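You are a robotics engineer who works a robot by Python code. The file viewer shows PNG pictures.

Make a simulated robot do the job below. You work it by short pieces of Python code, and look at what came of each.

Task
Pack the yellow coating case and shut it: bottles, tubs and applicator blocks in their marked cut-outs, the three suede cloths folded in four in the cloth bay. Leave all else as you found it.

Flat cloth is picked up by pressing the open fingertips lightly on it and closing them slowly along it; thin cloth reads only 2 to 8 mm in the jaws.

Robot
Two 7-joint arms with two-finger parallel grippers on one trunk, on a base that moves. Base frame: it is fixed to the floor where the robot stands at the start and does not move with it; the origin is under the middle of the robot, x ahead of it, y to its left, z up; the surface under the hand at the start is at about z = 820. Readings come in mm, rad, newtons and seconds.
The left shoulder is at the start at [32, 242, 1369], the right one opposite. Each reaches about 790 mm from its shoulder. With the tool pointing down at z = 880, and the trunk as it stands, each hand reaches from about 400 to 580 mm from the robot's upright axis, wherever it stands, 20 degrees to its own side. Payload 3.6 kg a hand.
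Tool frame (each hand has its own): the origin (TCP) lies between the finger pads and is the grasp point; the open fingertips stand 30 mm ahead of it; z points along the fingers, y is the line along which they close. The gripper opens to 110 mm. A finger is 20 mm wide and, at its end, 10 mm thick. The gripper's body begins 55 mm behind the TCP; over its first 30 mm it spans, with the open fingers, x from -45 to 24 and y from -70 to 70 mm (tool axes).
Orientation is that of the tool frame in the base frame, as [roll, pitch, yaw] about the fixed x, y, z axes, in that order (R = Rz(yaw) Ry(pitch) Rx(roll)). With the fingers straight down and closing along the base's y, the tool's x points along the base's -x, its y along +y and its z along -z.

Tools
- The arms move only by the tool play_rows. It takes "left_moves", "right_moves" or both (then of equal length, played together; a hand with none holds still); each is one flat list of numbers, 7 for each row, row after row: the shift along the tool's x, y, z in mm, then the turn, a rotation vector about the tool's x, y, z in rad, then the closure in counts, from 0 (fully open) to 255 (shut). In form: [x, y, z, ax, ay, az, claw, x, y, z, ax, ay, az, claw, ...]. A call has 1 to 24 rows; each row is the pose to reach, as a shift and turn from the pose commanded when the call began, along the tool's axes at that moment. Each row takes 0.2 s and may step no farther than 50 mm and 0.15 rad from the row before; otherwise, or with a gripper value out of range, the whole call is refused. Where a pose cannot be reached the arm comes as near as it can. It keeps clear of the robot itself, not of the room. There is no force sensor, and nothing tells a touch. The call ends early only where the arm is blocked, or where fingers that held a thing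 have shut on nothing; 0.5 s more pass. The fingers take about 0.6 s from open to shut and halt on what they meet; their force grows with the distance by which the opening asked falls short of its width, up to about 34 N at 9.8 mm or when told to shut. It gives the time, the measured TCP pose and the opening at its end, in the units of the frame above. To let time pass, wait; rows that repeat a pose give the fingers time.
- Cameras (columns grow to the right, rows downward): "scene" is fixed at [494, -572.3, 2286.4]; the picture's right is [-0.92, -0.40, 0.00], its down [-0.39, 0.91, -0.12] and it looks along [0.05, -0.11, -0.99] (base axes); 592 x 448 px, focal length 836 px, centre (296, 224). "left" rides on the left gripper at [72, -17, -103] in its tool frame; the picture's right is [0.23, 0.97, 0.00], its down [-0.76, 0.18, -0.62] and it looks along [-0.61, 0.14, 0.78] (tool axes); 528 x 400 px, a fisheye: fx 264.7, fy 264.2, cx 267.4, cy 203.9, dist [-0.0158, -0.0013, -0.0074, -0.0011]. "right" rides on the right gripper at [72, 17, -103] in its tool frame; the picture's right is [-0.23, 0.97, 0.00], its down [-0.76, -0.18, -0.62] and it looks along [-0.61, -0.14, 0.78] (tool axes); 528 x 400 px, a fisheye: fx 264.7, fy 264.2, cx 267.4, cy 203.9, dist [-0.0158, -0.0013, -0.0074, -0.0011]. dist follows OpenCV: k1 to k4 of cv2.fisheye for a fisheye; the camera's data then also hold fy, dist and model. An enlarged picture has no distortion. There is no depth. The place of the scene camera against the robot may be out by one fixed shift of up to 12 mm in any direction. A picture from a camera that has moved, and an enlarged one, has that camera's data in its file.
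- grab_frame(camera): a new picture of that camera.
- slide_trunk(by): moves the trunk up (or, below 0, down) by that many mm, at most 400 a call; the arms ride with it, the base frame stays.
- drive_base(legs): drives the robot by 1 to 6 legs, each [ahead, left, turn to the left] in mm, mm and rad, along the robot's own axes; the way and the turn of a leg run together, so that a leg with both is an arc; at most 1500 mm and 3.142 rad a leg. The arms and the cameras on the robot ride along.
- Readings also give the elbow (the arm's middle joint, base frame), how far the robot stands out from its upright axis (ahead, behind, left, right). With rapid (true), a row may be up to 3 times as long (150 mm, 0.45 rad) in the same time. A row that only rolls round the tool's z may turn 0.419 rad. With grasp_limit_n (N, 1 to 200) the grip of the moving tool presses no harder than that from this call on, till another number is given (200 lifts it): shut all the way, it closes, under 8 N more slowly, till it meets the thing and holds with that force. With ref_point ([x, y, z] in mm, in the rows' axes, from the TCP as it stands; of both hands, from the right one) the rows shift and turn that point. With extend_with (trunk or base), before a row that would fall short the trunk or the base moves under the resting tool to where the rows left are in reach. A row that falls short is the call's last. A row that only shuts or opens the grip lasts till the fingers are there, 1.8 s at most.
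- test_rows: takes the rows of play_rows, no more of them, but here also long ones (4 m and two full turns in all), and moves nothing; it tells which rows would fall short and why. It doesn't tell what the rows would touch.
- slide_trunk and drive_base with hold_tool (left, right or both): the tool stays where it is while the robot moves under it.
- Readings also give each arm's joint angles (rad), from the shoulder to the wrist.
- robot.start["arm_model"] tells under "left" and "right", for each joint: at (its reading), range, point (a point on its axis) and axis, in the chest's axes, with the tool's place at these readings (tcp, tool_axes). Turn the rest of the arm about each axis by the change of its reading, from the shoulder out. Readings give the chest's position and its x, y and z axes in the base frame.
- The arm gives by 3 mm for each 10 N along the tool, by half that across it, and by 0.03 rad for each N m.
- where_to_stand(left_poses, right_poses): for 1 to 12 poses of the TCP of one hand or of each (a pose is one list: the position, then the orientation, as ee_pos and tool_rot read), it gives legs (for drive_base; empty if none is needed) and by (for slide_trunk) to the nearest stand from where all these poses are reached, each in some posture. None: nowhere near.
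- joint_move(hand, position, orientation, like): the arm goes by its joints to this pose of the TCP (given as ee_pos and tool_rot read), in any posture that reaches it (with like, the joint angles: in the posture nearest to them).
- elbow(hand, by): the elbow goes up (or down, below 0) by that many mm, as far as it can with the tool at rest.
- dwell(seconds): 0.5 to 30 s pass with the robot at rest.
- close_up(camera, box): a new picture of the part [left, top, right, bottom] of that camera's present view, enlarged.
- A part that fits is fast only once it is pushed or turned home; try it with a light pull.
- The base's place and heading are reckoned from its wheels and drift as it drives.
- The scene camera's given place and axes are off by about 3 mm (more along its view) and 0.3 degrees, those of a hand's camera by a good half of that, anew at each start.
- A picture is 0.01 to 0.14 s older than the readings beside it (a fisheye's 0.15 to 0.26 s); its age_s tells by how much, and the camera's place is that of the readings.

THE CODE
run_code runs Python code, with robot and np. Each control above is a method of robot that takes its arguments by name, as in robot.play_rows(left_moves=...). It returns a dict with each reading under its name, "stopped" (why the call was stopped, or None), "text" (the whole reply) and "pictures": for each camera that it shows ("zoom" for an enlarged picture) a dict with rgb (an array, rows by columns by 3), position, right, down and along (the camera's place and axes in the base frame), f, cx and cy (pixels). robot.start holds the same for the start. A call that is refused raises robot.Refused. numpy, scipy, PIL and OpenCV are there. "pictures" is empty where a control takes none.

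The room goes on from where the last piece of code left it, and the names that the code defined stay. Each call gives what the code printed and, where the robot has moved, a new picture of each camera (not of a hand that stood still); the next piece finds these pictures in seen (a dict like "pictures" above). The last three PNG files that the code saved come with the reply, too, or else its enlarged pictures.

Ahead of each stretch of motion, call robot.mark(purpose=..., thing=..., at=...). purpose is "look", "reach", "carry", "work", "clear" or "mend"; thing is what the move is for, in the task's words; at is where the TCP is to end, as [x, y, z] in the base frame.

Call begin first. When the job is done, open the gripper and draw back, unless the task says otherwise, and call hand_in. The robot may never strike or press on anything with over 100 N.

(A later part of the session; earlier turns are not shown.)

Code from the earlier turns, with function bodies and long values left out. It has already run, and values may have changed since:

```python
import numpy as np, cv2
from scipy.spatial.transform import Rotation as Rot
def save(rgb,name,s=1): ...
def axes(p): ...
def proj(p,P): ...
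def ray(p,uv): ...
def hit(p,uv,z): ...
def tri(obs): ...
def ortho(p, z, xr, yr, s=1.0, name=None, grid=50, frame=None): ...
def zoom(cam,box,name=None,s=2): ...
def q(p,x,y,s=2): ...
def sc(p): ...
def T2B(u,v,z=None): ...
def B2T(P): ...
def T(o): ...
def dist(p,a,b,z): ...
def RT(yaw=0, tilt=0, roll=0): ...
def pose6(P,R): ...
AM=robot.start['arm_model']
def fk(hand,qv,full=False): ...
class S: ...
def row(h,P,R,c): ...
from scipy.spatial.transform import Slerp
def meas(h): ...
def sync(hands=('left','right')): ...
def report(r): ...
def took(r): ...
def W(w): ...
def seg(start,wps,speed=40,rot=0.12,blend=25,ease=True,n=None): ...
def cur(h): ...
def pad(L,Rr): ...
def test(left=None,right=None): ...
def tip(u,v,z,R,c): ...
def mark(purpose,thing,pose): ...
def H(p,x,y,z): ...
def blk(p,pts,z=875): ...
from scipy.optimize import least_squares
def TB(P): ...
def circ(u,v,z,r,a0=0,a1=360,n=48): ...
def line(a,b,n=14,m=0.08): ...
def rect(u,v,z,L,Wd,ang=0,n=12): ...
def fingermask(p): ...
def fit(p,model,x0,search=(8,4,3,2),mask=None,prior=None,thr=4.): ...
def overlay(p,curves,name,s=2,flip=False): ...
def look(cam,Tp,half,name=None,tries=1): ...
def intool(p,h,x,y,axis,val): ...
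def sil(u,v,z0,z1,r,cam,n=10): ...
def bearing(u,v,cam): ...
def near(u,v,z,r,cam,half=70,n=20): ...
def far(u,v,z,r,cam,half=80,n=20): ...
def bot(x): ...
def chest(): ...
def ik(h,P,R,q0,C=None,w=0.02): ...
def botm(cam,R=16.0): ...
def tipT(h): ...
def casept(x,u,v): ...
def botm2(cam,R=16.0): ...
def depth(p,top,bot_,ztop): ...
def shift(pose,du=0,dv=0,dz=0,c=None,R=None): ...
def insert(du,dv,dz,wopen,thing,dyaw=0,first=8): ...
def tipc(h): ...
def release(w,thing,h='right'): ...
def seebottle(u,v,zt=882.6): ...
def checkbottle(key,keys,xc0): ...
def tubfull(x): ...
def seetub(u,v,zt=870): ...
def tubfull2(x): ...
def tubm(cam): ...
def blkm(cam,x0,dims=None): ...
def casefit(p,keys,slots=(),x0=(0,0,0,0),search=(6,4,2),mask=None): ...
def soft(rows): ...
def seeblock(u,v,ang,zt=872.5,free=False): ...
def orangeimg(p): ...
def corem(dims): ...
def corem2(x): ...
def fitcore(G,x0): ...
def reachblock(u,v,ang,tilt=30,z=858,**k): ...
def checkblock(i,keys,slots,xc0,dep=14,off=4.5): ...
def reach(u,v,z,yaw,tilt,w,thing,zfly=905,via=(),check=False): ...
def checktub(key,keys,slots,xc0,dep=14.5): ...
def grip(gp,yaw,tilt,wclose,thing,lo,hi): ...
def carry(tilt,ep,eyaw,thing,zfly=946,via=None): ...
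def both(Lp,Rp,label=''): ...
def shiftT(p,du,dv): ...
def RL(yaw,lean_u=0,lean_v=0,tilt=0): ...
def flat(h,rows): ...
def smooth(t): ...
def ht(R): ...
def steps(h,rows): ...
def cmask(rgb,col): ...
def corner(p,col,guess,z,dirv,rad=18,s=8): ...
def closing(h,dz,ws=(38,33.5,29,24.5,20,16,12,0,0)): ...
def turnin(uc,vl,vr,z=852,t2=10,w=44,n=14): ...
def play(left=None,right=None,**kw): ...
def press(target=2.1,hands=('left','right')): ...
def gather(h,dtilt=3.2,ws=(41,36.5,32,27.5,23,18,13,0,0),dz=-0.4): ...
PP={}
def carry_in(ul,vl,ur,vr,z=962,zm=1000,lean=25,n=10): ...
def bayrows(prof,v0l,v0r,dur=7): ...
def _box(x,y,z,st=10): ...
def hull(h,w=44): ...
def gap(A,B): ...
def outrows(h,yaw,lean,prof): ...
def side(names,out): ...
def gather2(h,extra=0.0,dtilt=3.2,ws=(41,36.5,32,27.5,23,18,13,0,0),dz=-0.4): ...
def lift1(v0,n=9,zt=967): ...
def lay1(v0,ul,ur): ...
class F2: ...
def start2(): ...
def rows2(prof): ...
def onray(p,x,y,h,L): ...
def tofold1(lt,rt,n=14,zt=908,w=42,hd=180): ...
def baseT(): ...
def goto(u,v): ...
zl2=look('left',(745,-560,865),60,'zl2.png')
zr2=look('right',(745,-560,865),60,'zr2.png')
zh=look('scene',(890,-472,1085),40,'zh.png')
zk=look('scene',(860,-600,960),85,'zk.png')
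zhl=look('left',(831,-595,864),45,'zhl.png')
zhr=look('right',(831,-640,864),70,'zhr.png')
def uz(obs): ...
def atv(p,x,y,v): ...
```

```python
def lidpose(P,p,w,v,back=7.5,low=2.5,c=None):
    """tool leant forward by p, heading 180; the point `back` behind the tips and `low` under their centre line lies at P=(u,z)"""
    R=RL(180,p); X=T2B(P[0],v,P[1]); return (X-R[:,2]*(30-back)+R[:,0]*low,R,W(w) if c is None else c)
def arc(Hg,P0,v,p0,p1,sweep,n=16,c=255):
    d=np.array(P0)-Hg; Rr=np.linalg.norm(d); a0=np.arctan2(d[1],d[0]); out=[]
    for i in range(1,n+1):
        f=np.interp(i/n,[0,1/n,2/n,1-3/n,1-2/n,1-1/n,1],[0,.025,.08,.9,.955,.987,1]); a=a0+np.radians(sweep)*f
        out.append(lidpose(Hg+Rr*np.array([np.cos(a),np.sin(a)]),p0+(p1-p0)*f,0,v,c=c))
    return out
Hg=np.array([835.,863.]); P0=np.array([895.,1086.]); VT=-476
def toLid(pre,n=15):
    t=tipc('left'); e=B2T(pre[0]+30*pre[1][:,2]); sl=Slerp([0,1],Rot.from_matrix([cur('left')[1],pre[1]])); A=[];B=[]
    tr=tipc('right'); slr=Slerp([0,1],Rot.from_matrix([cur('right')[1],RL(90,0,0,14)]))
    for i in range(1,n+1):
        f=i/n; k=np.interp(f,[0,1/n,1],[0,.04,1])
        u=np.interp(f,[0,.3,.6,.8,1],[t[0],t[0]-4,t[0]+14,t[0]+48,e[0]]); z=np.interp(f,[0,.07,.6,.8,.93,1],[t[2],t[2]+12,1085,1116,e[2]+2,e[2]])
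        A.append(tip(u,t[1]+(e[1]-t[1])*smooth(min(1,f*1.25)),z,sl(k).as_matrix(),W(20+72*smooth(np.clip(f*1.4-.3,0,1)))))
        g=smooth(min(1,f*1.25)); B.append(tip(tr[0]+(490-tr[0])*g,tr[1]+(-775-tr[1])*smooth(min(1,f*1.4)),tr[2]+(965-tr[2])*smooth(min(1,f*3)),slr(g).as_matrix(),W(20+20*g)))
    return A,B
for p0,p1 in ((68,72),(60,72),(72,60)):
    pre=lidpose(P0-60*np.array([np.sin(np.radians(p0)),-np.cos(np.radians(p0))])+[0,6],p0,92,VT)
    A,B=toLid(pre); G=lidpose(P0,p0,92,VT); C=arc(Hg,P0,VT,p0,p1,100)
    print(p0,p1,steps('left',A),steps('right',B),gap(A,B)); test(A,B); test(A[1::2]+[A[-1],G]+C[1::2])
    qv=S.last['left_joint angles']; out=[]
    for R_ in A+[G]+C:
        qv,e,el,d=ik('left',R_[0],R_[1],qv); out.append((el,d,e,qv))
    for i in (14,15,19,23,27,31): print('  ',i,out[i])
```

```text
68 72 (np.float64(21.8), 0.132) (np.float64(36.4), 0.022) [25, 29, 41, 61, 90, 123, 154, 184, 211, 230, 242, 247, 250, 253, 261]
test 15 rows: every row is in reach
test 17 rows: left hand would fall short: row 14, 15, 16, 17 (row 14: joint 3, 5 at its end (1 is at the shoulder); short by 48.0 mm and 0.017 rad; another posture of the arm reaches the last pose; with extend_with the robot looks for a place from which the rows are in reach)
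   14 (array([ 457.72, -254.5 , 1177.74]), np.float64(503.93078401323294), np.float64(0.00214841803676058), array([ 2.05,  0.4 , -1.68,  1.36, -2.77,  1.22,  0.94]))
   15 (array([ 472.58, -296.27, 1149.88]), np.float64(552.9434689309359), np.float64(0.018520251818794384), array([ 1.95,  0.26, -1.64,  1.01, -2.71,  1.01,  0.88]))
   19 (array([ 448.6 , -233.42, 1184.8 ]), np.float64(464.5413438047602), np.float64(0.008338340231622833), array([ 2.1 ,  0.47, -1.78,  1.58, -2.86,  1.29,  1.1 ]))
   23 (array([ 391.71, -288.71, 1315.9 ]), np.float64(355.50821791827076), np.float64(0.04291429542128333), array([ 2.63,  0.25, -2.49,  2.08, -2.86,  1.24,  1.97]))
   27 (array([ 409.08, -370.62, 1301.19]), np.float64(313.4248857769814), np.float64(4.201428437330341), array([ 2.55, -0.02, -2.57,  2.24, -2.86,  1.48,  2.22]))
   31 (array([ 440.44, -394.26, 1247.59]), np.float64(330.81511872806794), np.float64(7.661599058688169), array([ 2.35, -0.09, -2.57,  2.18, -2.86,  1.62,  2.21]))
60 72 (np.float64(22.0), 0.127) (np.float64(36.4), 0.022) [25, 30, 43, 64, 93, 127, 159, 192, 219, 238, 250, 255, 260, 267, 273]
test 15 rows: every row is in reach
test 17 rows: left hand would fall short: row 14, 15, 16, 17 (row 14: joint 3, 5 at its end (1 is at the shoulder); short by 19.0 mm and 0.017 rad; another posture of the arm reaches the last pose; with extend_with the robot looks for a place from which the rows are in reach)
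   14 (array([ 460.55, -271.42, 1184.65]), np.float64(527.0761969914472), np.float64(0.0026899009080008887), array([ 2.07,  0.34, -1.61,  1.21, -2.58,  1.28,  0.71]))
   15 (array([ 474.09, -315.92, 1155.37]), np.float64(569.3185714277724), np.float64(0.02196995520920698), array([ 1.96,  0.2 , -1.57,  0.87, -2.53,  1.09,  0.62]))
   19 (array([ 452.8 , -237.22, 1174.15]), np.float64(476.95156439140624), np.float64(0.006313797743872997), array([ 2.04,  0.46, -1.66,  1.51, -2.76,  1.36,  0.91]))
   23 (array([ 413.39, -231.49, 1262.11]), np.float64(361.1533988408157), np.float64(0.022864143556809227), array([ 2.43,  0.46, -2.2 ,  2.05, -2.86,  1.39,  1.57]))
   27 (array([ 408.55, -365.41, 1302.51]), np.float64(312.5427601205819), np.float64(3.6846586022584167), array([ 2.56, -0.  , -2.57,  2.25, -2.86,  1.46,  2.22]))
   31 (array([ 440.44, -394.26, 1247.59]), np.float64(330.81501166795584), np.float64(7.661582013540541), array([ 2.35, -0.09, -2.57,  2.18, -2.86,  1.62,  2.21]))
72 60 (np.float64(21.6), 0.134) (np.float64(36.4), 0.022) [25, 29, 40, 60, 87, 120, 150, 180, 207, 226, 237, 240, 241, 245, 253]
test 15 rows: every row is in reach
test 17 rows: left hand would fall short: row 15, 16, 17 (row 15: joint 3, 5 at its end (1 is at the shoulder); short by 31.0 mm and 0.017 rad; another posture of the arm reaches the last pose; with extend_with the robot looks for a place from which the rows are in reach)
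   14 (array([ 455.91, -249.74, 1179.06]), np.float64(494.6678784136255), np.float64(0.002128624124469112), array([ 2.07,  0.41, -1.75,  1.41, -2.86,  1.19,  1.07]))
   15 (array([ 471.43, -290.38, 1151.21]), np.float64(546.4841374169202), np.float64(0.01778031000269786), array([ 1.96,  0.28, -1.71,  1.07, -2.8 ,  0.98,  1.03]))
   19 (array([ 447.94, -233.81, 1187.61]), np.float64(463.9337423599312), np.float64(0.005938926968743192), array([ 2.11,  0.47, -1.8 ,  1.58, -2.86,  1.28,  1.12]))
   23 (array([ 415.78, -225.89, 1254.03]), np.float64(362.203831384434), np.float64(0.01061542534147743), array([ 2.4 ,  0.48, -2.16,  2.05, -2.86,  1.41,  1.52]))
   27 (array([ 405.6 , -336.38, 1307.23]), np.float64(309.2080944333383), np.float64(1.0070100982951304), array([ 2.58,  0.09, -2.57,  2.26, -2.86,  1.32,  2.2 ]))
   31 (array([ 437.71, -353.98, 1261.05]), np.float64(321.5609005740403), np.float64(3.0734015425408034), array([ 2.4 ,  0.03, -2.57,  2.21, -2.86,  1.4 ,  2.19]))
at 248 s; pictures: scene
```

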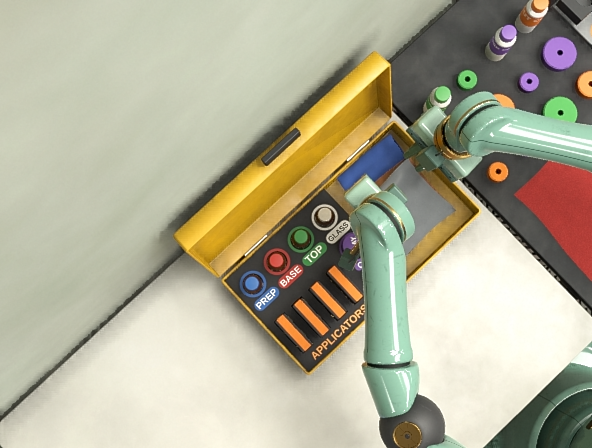

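```python
print(np.round(AM['left']['range'],2).tolist())
for p0,p1 in ((62,50),(62,45),(62,40),(62,35)):
    pre=lidpose(P0-60*np.array([np.sin(np.radians(p0)),-np.cos(np.radians(p0))])+[0,6],p0,92,VT)
    A,B=toLid(pre); G=lidpose(P0,p0,92,VT); C=arc(Hg,P0,VT,p0,p1,100)
    print(p0,p1); test(A[1::2]+[A[-1],G]+C[1::2])
    qv=S.last['left_joint angles']; out=[]
    for R_ in A+[G]+C:
        qv,e,el,d=ik('left',R_[0],R_[1],qv); out.append((el.round(),round(d),round(e,1),qv))
    for i in (15,23,27,31): print('  ',i,out[i])
# pivot model in the lid's frame: x outward from the front face, y toward the lid's top
gx,gy=np.meshgrid(np.arange(.25,16,.5),np.arange(-4.75,5,.5)); TAB=np.stack([gx.ravel(),gy.ravel()],-1)
def pivot(tip0,phis,clear=0.7):
    t=np.array(tip0,float); out=[]
    for i,ph in enumerate(phis):
        a=np.radians(ph); d=np.array([-np.cos(a),-np.sin(a)]); s=np.array([-d[1],d[0]])
        t[0]+=max(0,clear-(t[0]-9.3*abs(s[0])))
        m=((TAB-t)@d<0)&(abs((TAB-t)@s)<10); c=TAB[m].mean(0); out.append((ph,t.copy(),m.sum()/4,c))
        if i+1<len(phis):
            da=np.radians(phis[i+1]-ph); Rm=np.array([[np.cos(da),-np.sin(da)],[np.sin(da),np.cos(da)]]); t=c+Rm@(t-c)
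    return out
for tip0 in ((10,7),(10,9),(10,11)):
    o=pivot(tip0,np.linspace(-72,48,61)); print(tip0,[(round(a),b.round(1).tolist(),round(c)) for a,b,c,d in o[::10]])
```

```text
[[-1.15, 2.97], [-0.4, 2.57], [-2.57, 2.57], [0.03, 2.51], [-2.86, 2.86], [-2.86, 2.86], [-3.0, 3.0]]
62 50
test 17 rows: every row is in reach
   15 (array([ 474., -310., 1154.]), 565, np.float64(0.0), array([ 1.96,  0.22, -1.59,  0.91, -2.57,  1.07,  0.68]))
   23 (array([ 433., -200., 1186.]), 383, np.float64(0.0), array([ 2.11,  0.59, -1.74,  1.96, -2.78,  1.61,  1.05]))
   27 (array([ 433., -215., 1208.]), 320, np.float64(0.0), array([ 2.22,  0.52, -2.1 ,  2.22, -2.86,  1.57,  1.49]))
   31 (array([ 439., -303., 1254.]), 319, np.float64(0.0), array([ 2.37,  0.2 , -2.51,  2.22, -2.86,  1.29,  2.07]))
62 45
test 17 rows: every row is in reach
   15 (array([ 474., -310., 1154.]), 565, np.float64(0.0), array([ 1.96,  0.22, -1.59,  0.91, -2.57,  1.07,  0.68]))
   23 (array([ 433., -202., 1188.]), 390, np.float64(0.0), array([ 2.12,  0.58, -1.73,  1.93, -2.72,  1.61,  1.01]))
   27 (array([ 437., -196., 1162.]), 328, np.float64(0.0), array([ 2.04,  0.6 , -1.87,  2.19, -2.86,  1.69,  1.24]))
   31 (array([ 447., -224., 1178.]), 327, np.float64(0.0), array([ 2.11,  0.49, -2.16,  2.19, -2.86,  1.5 ,  1.56]))
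62 40
test 17 rows: every row is in reach
   15 (array([ 474., -310., 1154.]), 565, np.float64(0.0), array([ 1.96,  0.22, -1.59,  0.91, -2.57,  1.07,  0.68]))
   23 (array([ 434., -204., 1190.]), 397, np.float64(0.0), array([ 2.12,  0.57, -1.71,  1.9 , -2.65,  1.61,  0.97]))
   27 (array([ 437., -194., 1158.]), 338, np.float64(0.0), array([ 2.02,  0.61, -1.81,  2.15, -2.77,  1.69,  1.16]))
   31 (array([ 443., -197., 1121.]), 337, np.float64(0.0), array([ 1.89,  0.59, -1.87,  2.15, -2.86,  1.66,  1.24]))
62 35
test 17 rows: every row is in reach
   15 (array([ 474., -310., 1154.]), 565, np.float64(0.0), array([ 1.96,  0.22, -1.59,  0.91, -2.57,  1.07,  0.68]))
   23 (array([ 434., -206., 1192.]), 405, np.float64(0.0), array([ 2.13,  0.57, -1.7 ,  1.87, -2.59,  1.61,  0.93]))
   27 (array([ 436., -194., 1159.]), 349, np.float64(0.0), array([ 2.02,  0.61, -1.78,  2.1 , -2.67,  1.68,  1.11]))
   31 (array([ 443., -197., 1123.]), 349, np.float64(0.0), array([ 1.89,  0.6 , -1.83,  2.1 , -2.73,  1.63,  1.17]))
(10, 7) [(-72, [10.0, 7.0], 140), (-52, [8.0, 7.0], 134), (-32, [5.8, 6.1], 133), (-12, [3.8, 4.5], 131), (8, [2.6, 2.3], 130), (28, [5.1, 0.1], 109), (48, [7.6, -1.4], 99)]
(10, 9) [(-72, [10.0, 9.0], 136), (-52, [8.0, 8.9], 132), (-32, [5.6, 8.0], 131), (-12, [3.2, 6.3], 136), (8, [2.0, 3.9], 132), (28, [5.1, 1.6], 100), (48, [7.6, -0.1], 84)]
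(10, 11) [(-72, [10.0, 11.0], 129), (-52, [8.0, 10.7], 122), (-32, [5.6, 9.8], 121), (-12, [2.8, 7.9], 124), (8, [2.0, 5.5], 115), (28, [5.1, 3.1], 86), (48, [7.6, 1.3], 69)]
at 248 s; pictures: scene
```

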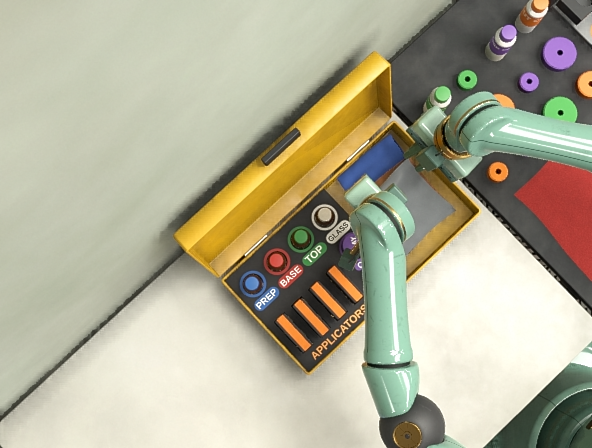

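```python
p0=64
pre=tip(848,VT,1117,RL(180,p0),W(92))
A,B=toLid(pre); A=soft(A); B=B+[B[-1]]
# room between the left hand and the open lid's rim plane / top edge
def lidgap(rows):
    o=[]
    for P,R,c in rows:
        X=np.array([B2T(x) for x in (P+hull('left',110*(1-c/255))@R.T)[::3]]); d=X[:,[0,2]]-Hg
        rr=d@np.array([0.174,0.985]); nn=d@np.array([0.985,-0.174]); o.append(int(np.min(np.hypot(np.maximum(-nn,0),np.maximum(rr-222,0)))))
    return o
print(lidgap(A),steps('left',A))
if test(A,B):
    mark('reach','lid of the yellow case',tip(900,VT,1086,RL(180,p0),0)); r=play(A,B)
    zt=look('left',(893,VT,1086),90,'zt.png'); pl=robot.grab_frame(camera='left')['pictures']['left']; save(pl['rgb'],'pl.png',2)
    zs=look('scene',(717,-472,850),130,'zs.png')
```

```text
[59, 70, 81, 92, 95, 95, 95, 96, 101, 98, 97, 97, 86, 74, 62, 60] (np.float64(21.9), 0.13)
test 16 rows: every row is in reach
t 251.8 stopped: None
  left T [ 821.7  -476.36 1129.4 ] tip [ 848.69 -476.52 1116.3 ] w 90.2 elbow [ 455.46 -262.02 1192.9 ] q [2.1, 0.37, -1.72, 1.29, -2.62, 1.2, 0.88]
  right T [ 490.36 -782.68  994.4 ] tip [ 490.3  -775.44  965.29] w 39.8 elbow [  347.74 -1073.36  1117.9 ] q [1.82, 0.98, -1.34, 2.13, 2.42, -1.88, 0.18]
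    left err T [ 0.66 -0.36 -0.75] rot deg T [-0.09 -0.11 -0.29]
    right err T [ 0.36 -0.43  0.29] rot deg T [-0.02  0.09  0.13]
at 252 s; pictures: scene, right, left, zt.png, pl.png, zs.png
```

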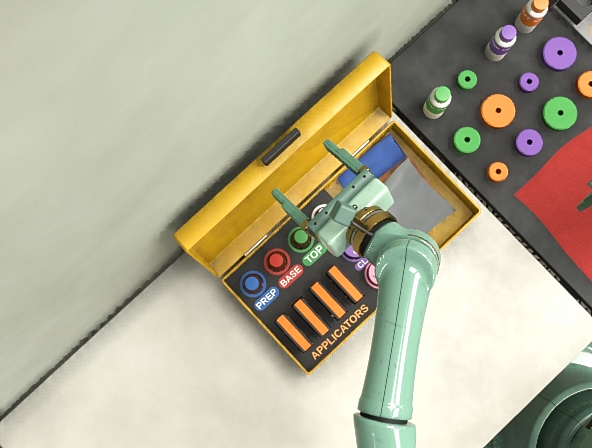

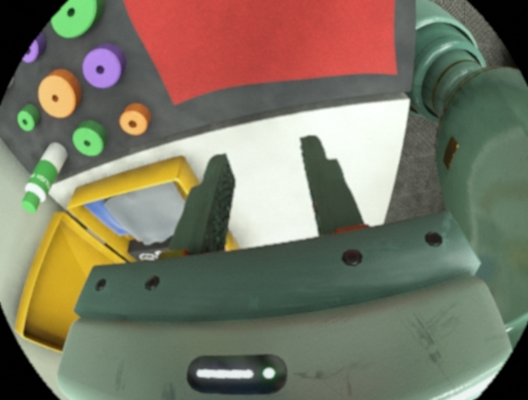

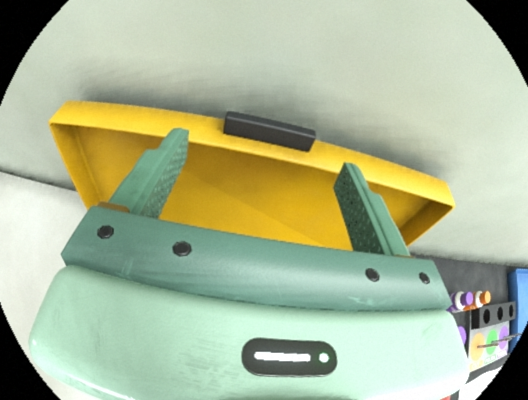

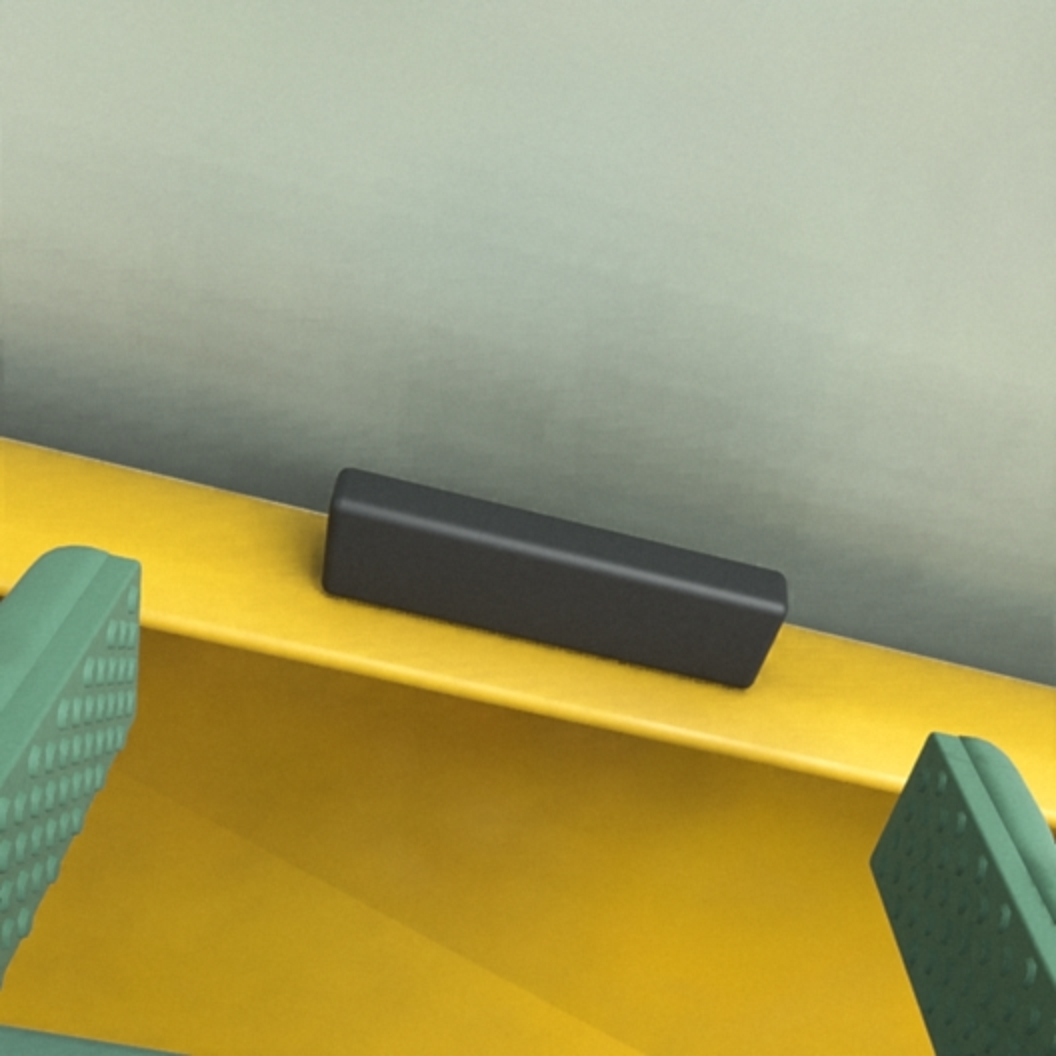

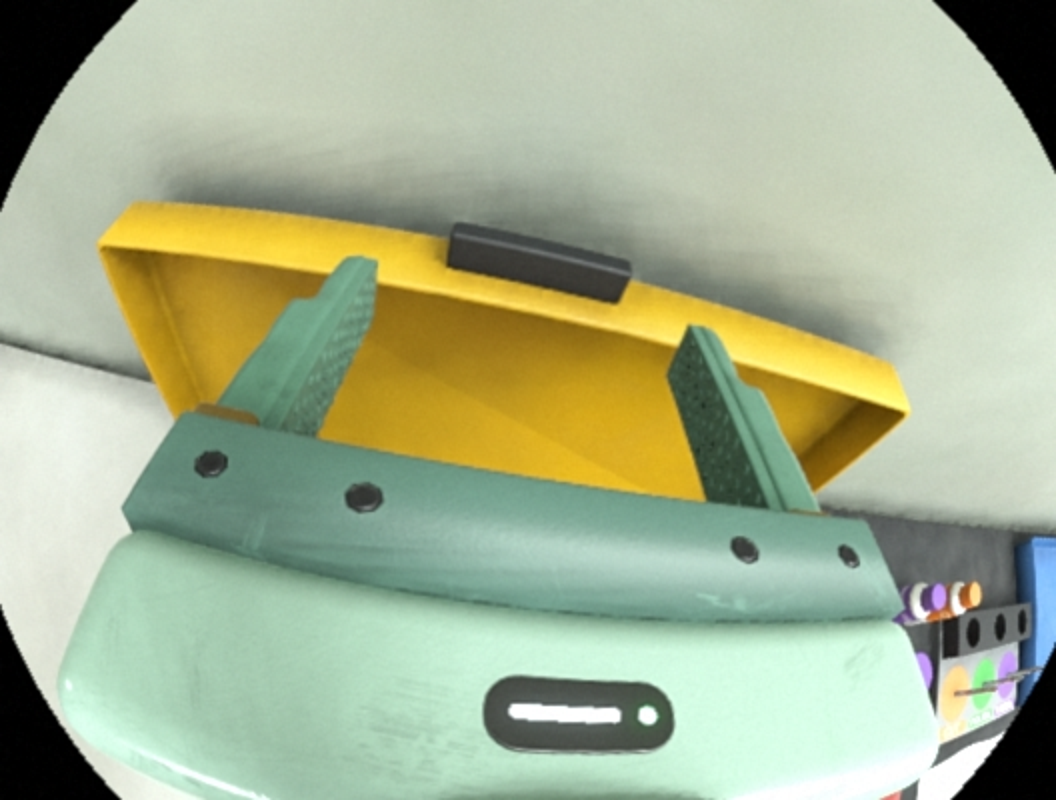

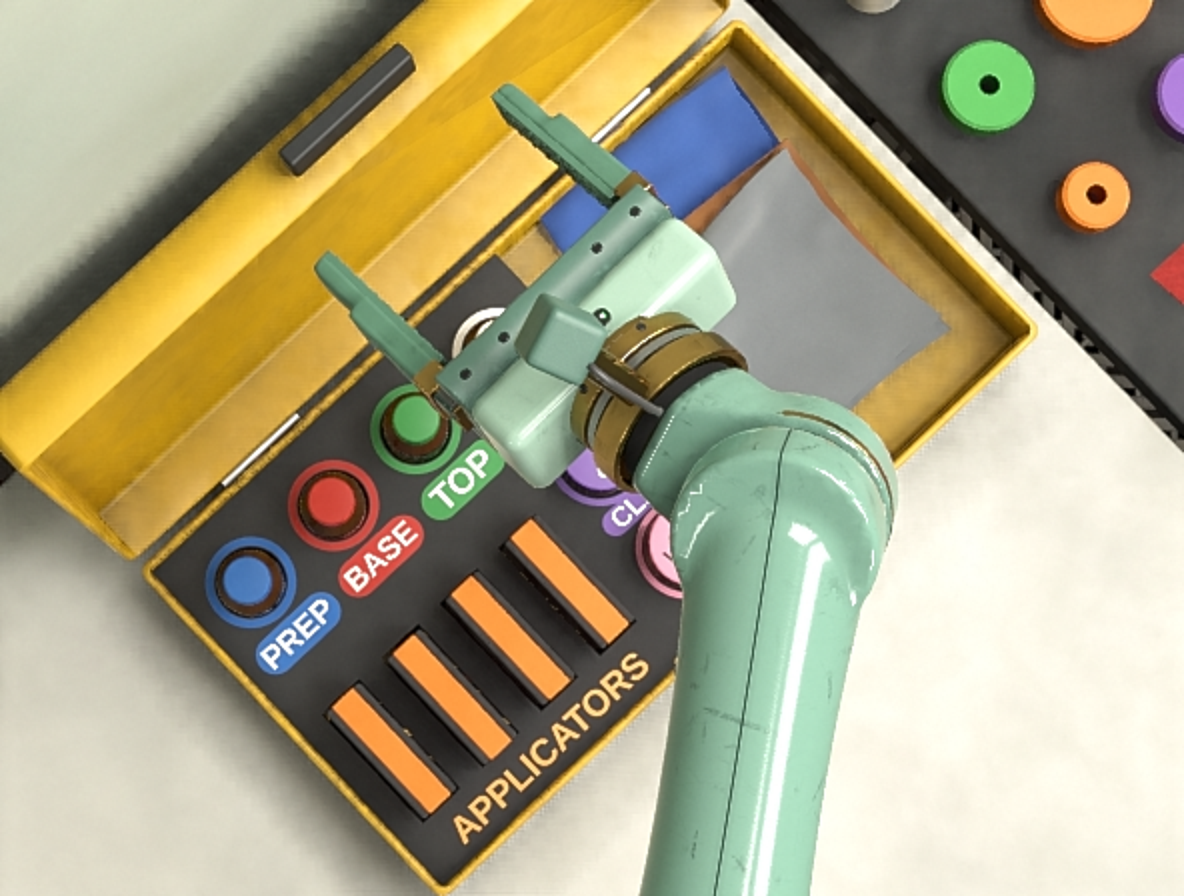

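```python
P,R=meas('left'); w=S.last['left_grip_width']
for nm,tp,xy in (('L top',(10,-w/2,30),(140,562)),('L bot',(-10,-w/2,30),(135,718)),('R top',(10,w/2,30),(933,733)),('R bot',(-10,w/2,30),(870,863))):
    X=P+R@np.array(tp); print(nm,B2T(X),(proj(zt,X)+.5)*2-.5,xy)
TW=412
def lidmodel(x):
    u,v,z,yaw,th,h=x; a=np.radians(th); r=np.array([-np.cos(a),0,np.sin(a)]); n=np.array([np.sin(a),0,np.cos(a)]); e=np.array([0,1.,0])
    Rz=Rot.from_euler('z',np.radians(yaw)).as_matrix(); f=lambda rr,nn,ee: np.array([u,v,z])+Rz@(r*rr+n*nn+e*ee)
    return [f(0,-4.6,34.6),f(0,-4.6,-34.6),f(h-.6,-4.4,34.5),f(h-.6,-4.4,-34.5),f(h-.5,4.4,34.3),f(h-.5,4.4,-34.3),f(-1,-19,TW/2-1),f(-1,-19,-TW/2+1),f(-1,13,TW/2-1),f(-1,13,-TW/2+1)]
obs=[q(zt,323,590),q(zt,750,688),q(zt,332,503),q(zt,787,612),q(zt,345,467),q(zt,783,572),q(pl,99,243),q(pl,910,413),q(pl,135,202),q(pl,893,362)]
def res(x,sel):
    M=lidmodel(np.r_[x[:4],100,x[4]]); return np.concatenate([(proj(obs[i][0],TB(M[i]))-obs[i][1])*264/obs[i][0]['f'] for i in sel])
for sel in (range(10),range(6)):
    s=least_squares(res,[893,-476,1077,0,16],args=(sel,)); print(s.x,np.round(s.fun,1))
print('scene: finger tips',H(zs,331,251,1128),H(zs,492,96,1128))
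print('scene lid width',H(zs,23,470,1082),H(zk,788,150,1082))
print('wall foot (hand)',H(pl,80,365,819),H(pl,10,344,819),H(pl,950,522,819))
```

```text
L top [ 853.28 -431.42 1125.23] [167.05 566.72] (140, 562)
L bot [ 844.55 -431.41 1107.24] [158.91 725.7 ] (135, 718)
R top [ 852.82 -521.62 1125.37] [938.75 733.6 ] (933, 733)
R bot [ 844.09 -521.61 1107.38] [874.19 868.08] (870, 863)
[ 898.43 -479.19 1076.69   -0.98   16.74] [ 0.9 -0.2 -0.9 -0.7  1.2 -0.  -1.2 -0.8  0.9  0.1 -1.  -0.1 -0.4  0.3  0.8 -0.5 -0.6  0.6  0.3  1.9]
[ 895.06 -478.81 1080.26   -1.01   16.53] [-0.1  0.   0.1 -0.   0.2 -0.  -0.1 -0.2 -0.1 -0.   0.1  0.2]
scene: finger tips [ 842.79 -419.03 1128.  ] [ 844.67 -510.91 1128.  ]
scene lid width [ 869.31 -265.7  1082.  ] [ 868.7  -672.83 1082.  ]
wall foot (hand) [924.86 -52.06 819.  ] [929.97  95.06 819.  ] [  910.01 -1100.14   819.  ]
at 252 s; pictures: none, as the robot has not moved
```

```python
RG=RL(179,p0)
A=[tip(858,-477.5,1112.5,RL(179.7,p0),W(90)),tip(878,-479.5,1102.5,RL(179.3,p0),W(88)),tip(896,-480.3,1093.2,RG,W(86)),tip(903.5,-480.4,1089,RG,W(85)),tip(904.8,-480.4,1088.2,RG,W(85))]
if test(A):
    r=play(A)
    zt=look('left',(897,-480,1086),110,'zt.png'); zs=look('scene',(890,-468,1085),45,'zs.png')
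```

```text
test 5 rows: every row is in reach
t 253.1 stopped: None
  left T [ 878.12 -481.48 1101.7 ] tip [ 905.11 -481.42 1088.61] w 85.8 elbow [ 472.26 -313.71 1163.  ] q [1.99, 0.21, -1.68, 0.91, -2.55, 1.01, 0.77]
  right T [ 490.18 -782.76  994.6 ] tip [ 490.16 -775.52  965.49] w 39.8 elbow [  347.74 -1073.36  1117.9 ] q [1.82, 0.98, -1.34, 2.13, 2.42, -1.88, 0.18]
    left err T [ 0.29 -1.08  0.35] rot deg T [-0.33 -0.12  0.29]
at 253 s; pictures: scene, left, zt.png, zs.png
```

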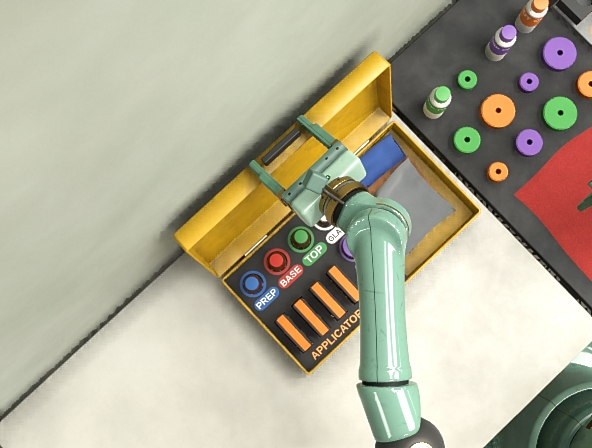

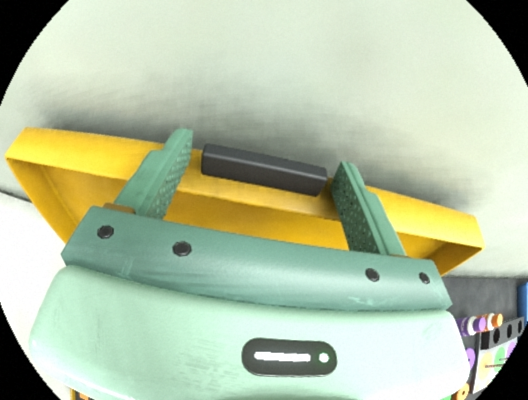

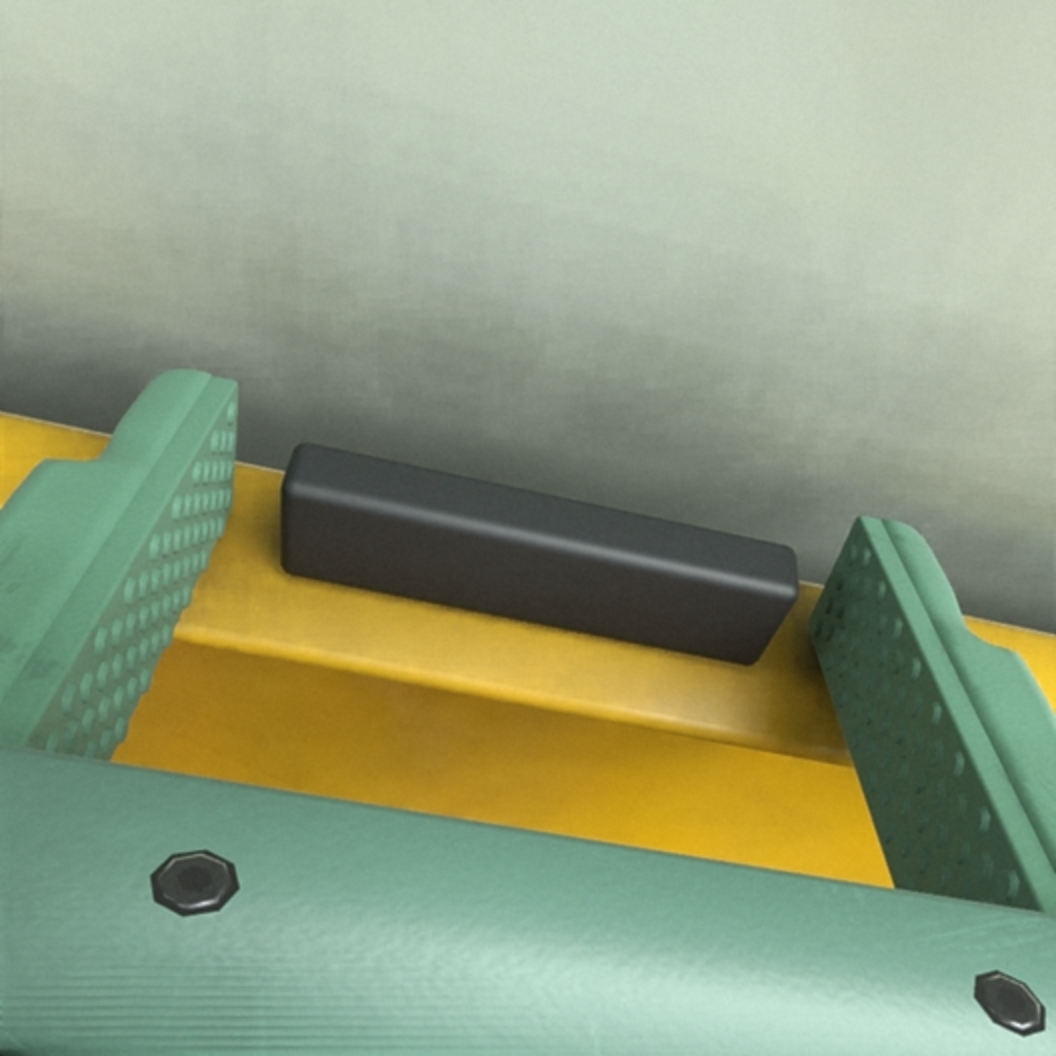

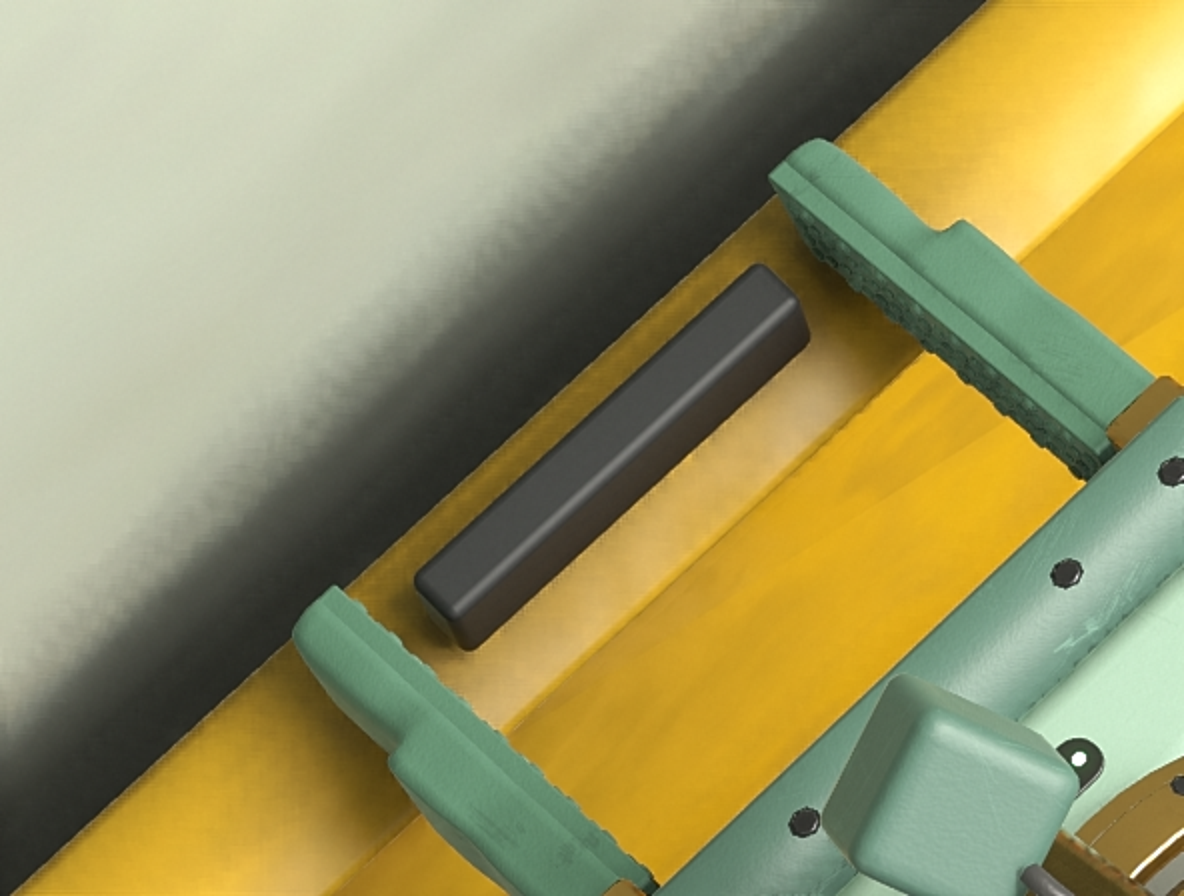

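```python
obs=[q(zt,284,570),q(zt,755,665),q(zt,287,484),q(zt,797,592),q(zt,300,443),q(zt,793,549)]
s=least_squares(res,[893,-476,1077,0,16],args=(range(6),)); print(s.x,np.round(s.fun,1))
P,R=meas('left'); w=S.last['left_grip_width']
print('finger corners by camera:',[H(zt,238,381,B2T(P+R@np.array([10,-w/2,30]))[2]),H(zt,861,517,B2T(P+R@np.array([10,w/2,30]))[2])],'by reading',B2T(P+R@np.array([10,0,30])))
g=(cur('left')[0],cur('left')[1],255)
r=play([g],grasp_limit_n=24)
zt=look('left',(897,-480,1086),110,'zt.png')
```

```text
[ 896.07 -479.67 1080.55   -1.12   16.63] [-0.1  0.  -0.  -0.  -0.3  0.6  0.   0.6  0.6 -0.6 -0.1 -0.6]
finger corners by camera: [array([ 909.5 , -436.04, 1098.03]), array([ 908.86, -523.86, 1097.18])] by reading [ 909.48 -481.52 1097.6 ]
t 254.5 stopped: None
  left T [ 878.87 -480.94 1101.8 ] tip [ 905.86 -481.14 1088.7 ] w 69.8 elbow [ 471.7  -311.66 1161.9 ] q [1.99, 0.21, -1.68, 0.91, -2.54, 1.0, 0.76]
  right T [ 490.36 -782.68  994.5 ] tip [ 490.3  -775.44  965.39] w 39.8 elbow [  347.74 -1073.36  1117.9 ] q [1.82, 0.98, -1.34, 2.13, 2.42, -1.88, 0.18]
    left err T [ 1.03 -0.54  0.45] rot deg T [-0.43 -0.12 -0.2 ]
at 255 s; pictures: scene, left, zt.png
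```

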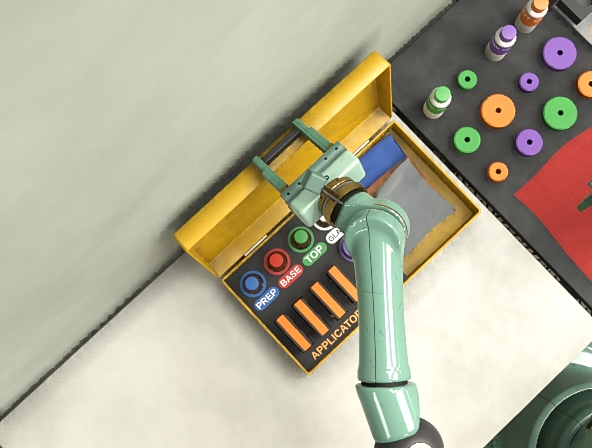

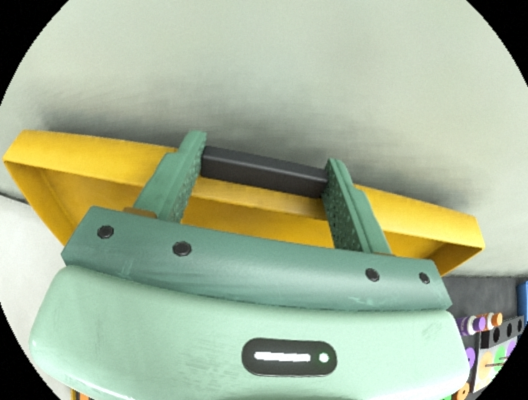

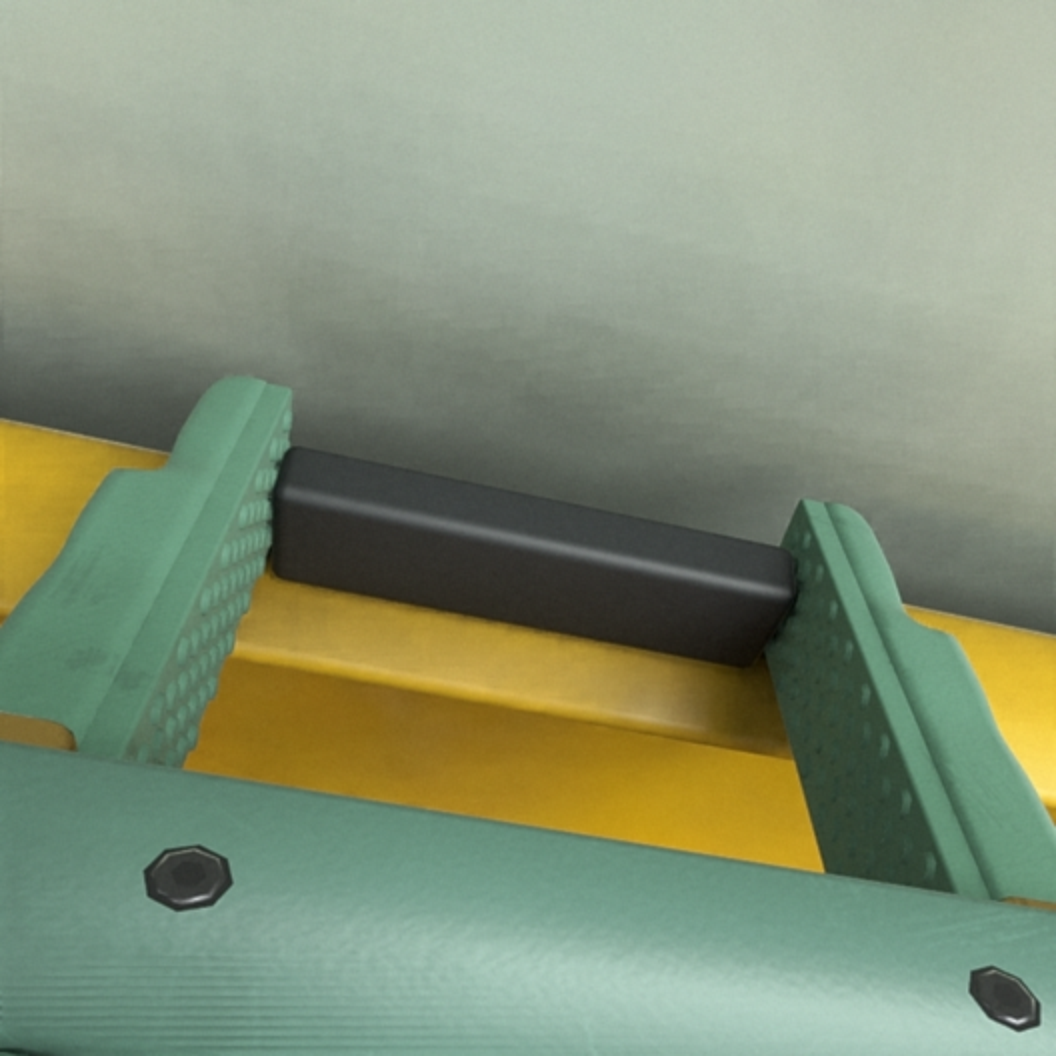

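```python
Hg=np.array([838.4,864.3]); TH0=100.; P1=45.
ths=np.linspace(TH0,-3,207); pf=lambda th: p0+(P1-p0)*(TH0-th)/TH0
tc=tipc('left'); rv=lambda th: np.array([-np.cos(np.radians(th)),np.sin(np.radians(th))]); nv=lambda th: np.array([np.sin(np.radians(th)),np.cos(np.radians(th))])
d=tc[[0,2]]+[0.7,0.3]-Hg; t0=(d@rv(TH0)-221,d@nv(TH0)-20.2); print(t0)
o=pivot(t0,[90-th-pf(th) for th in ths]); XY=np.array([k[1] for k in o])
def lidrow(th,off=(0,0),c=255):
    x=np.interp(-th,-ths,XY[:,0])-1.0*min(1,(TH0-th)/50); y=np.interp(-th,-ths,XY[:,1])
    U=Hg+(221+x)*rv(th)+(20.2+y)*nv(th)+np.array(off)
    return tip(U[0],tc[1]+(tc[0]-U[0])*np.sin(np.radians(1.0)),U[1],RL(179,pf(th)),c)
print([B2T(lidrow(th)[0]+30*lidrow(th)[1][:,2]) for th in (100,50,0)])
T1=[98,93,86,78,70,62,54,47,42,40]; T2=[37,31,24,17,11,6.5,3.5,2.5]
if test([lidrow(t) for t in T1+T2+[0,-1]]):
    mark('work','lid of the yellow case',lidrow(0)); r=play([lidrow(t) for t in T1])
    zt=look('left',tipT('left'),110,'zt.png'); zs=look('scene',(720,-470,900),150,'zs.png')
```

```text
(np.float64(11.445690946788119), np.float64(6.948678794193508))
[array([ 905.5 , -480.41, 1088.5 ]), array([ 713.52, -477.06, 1052.58]), array([ 611.12, -475.27,  883.7 ])]
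test 20 rows: every row is in reach
t 256.9 stopped: None
  left T [ 658.26 -477.41 1045.8 ] tip [ 682.16 -477.95 1027.67] w 70.0 elbow [ 427.27 -197.94 1199.  ] q [2.17, 0.59, -1.82, 2.02, -2.71, 1.56, 1.12]
  right T [ 489.96 -782.75  994.8 ] tip [ 489.93 -775.5   965.69] w 39.8 elbow [  347.89 -1073.19  1117.1 ] q [1.82, 0.98, -1.34, 2.13, 2.42, -1.88, 0.18]
    left err T [-0.62 -0.89  1.06] rot deg T [-0.92 -0.22 -0.58]
at 257 s; pictures: scene, left, zt.png, zs.png
```

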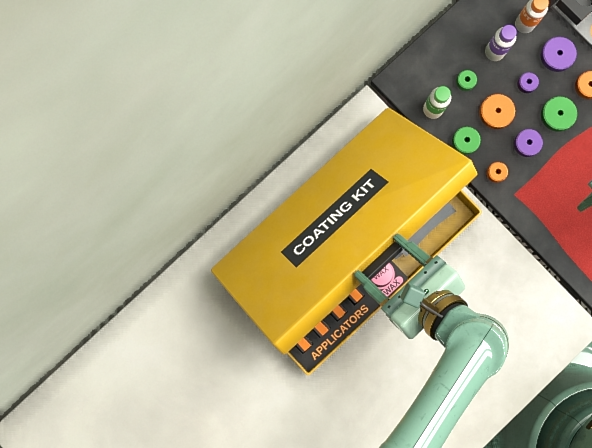

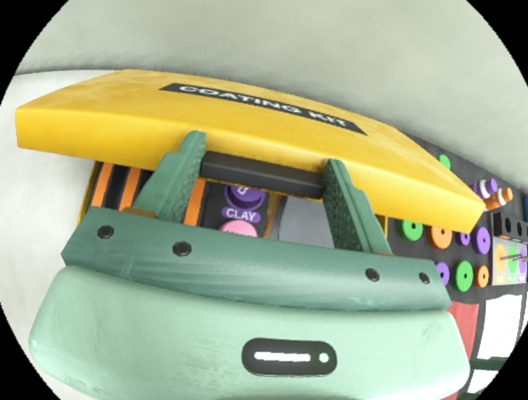

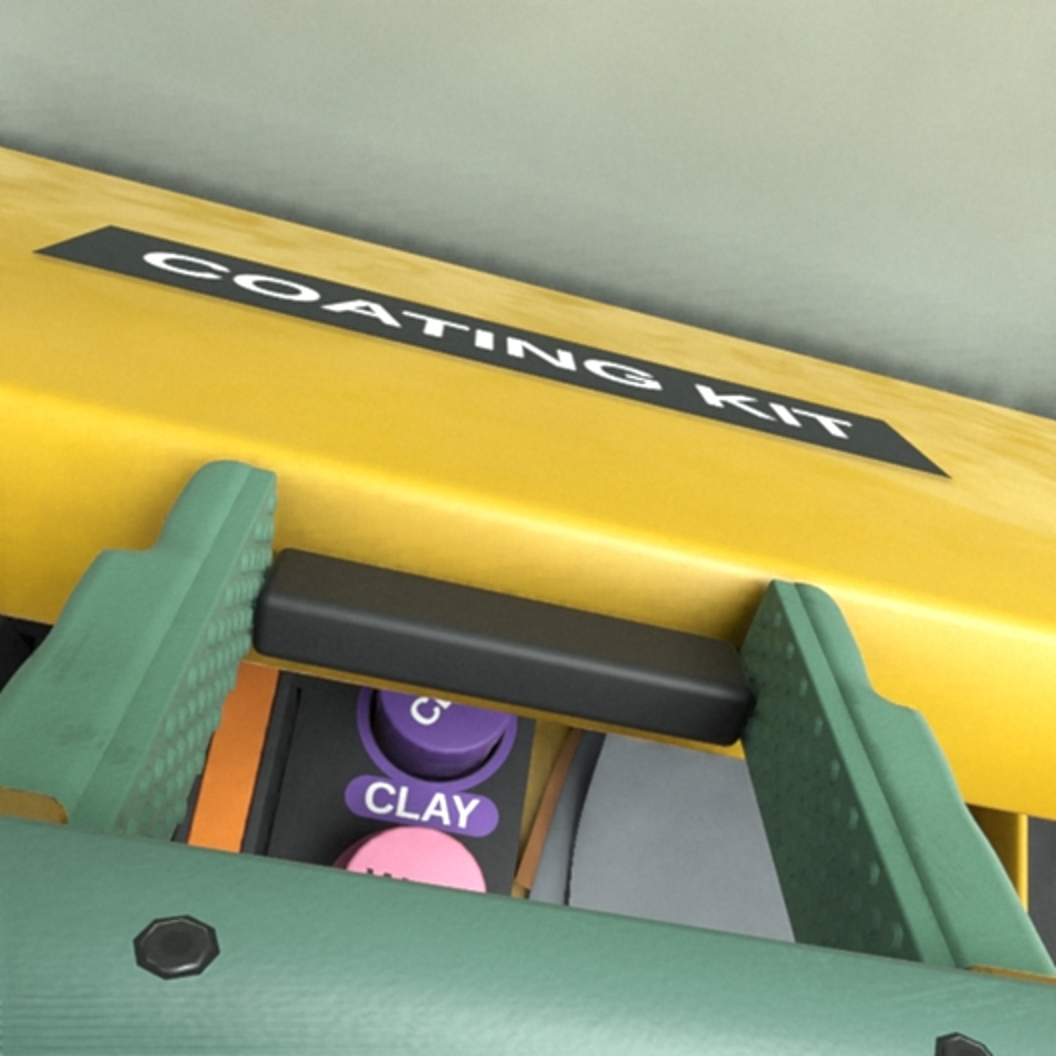

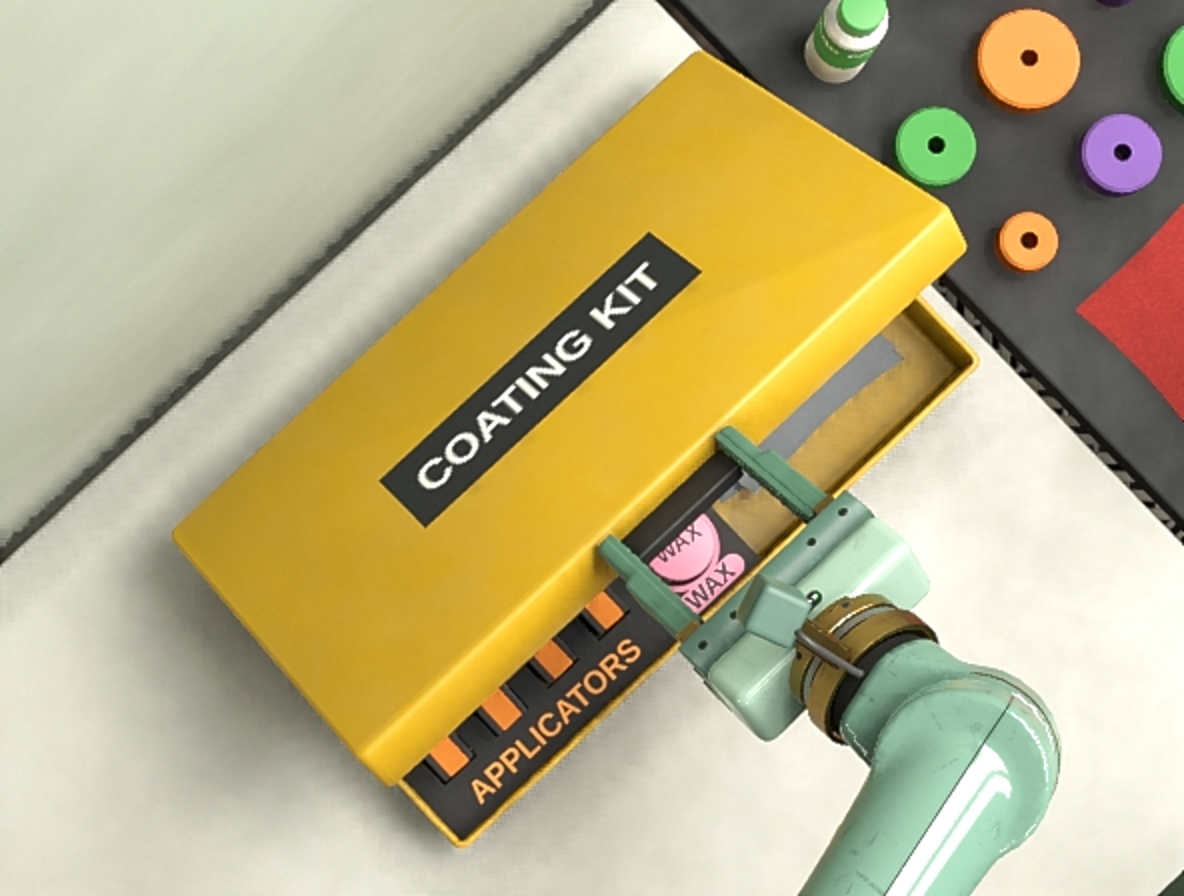

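```python
T2=[37.5,32,25,18,12,7,3.5,1.4,0.2,-0.4]
r=play([lidrow(t) for t in T2])
zt=look('left',tipT('left'),110,'zt.png'); zr=look('right',(650,-675,865),75,'zr.png'); zs=look('scene',(720,-470,900),150,'zs.png')
```

```text
t 259.2 stopped: None
  left T [ 585.38 -476.06  904.1 ] tip [ 606.63 -476.27  882.92] w 70.0 elbow [ 445.04 -220.75 1176.7 ] q [2.1, 0.5, -2.15, 2.21, -2.88, 1.52, 1.54]
  right T [ 489.32 -783.03  994.8 ] tip [ 489.29 -775.78  965.69] w 39.8 elbow [  347.7  -1073.27  1118.1 ] q [1.82, 0.98, -1.34, 2.13, 2.41, -1.88, 0.18]
    left err T [-4.37 -0.79  0.77] rot deg T [-0.36 -0.17 -0.2 ]
at 259 s; pictures: scene, left, zt.png, zr.png, zs.png
```

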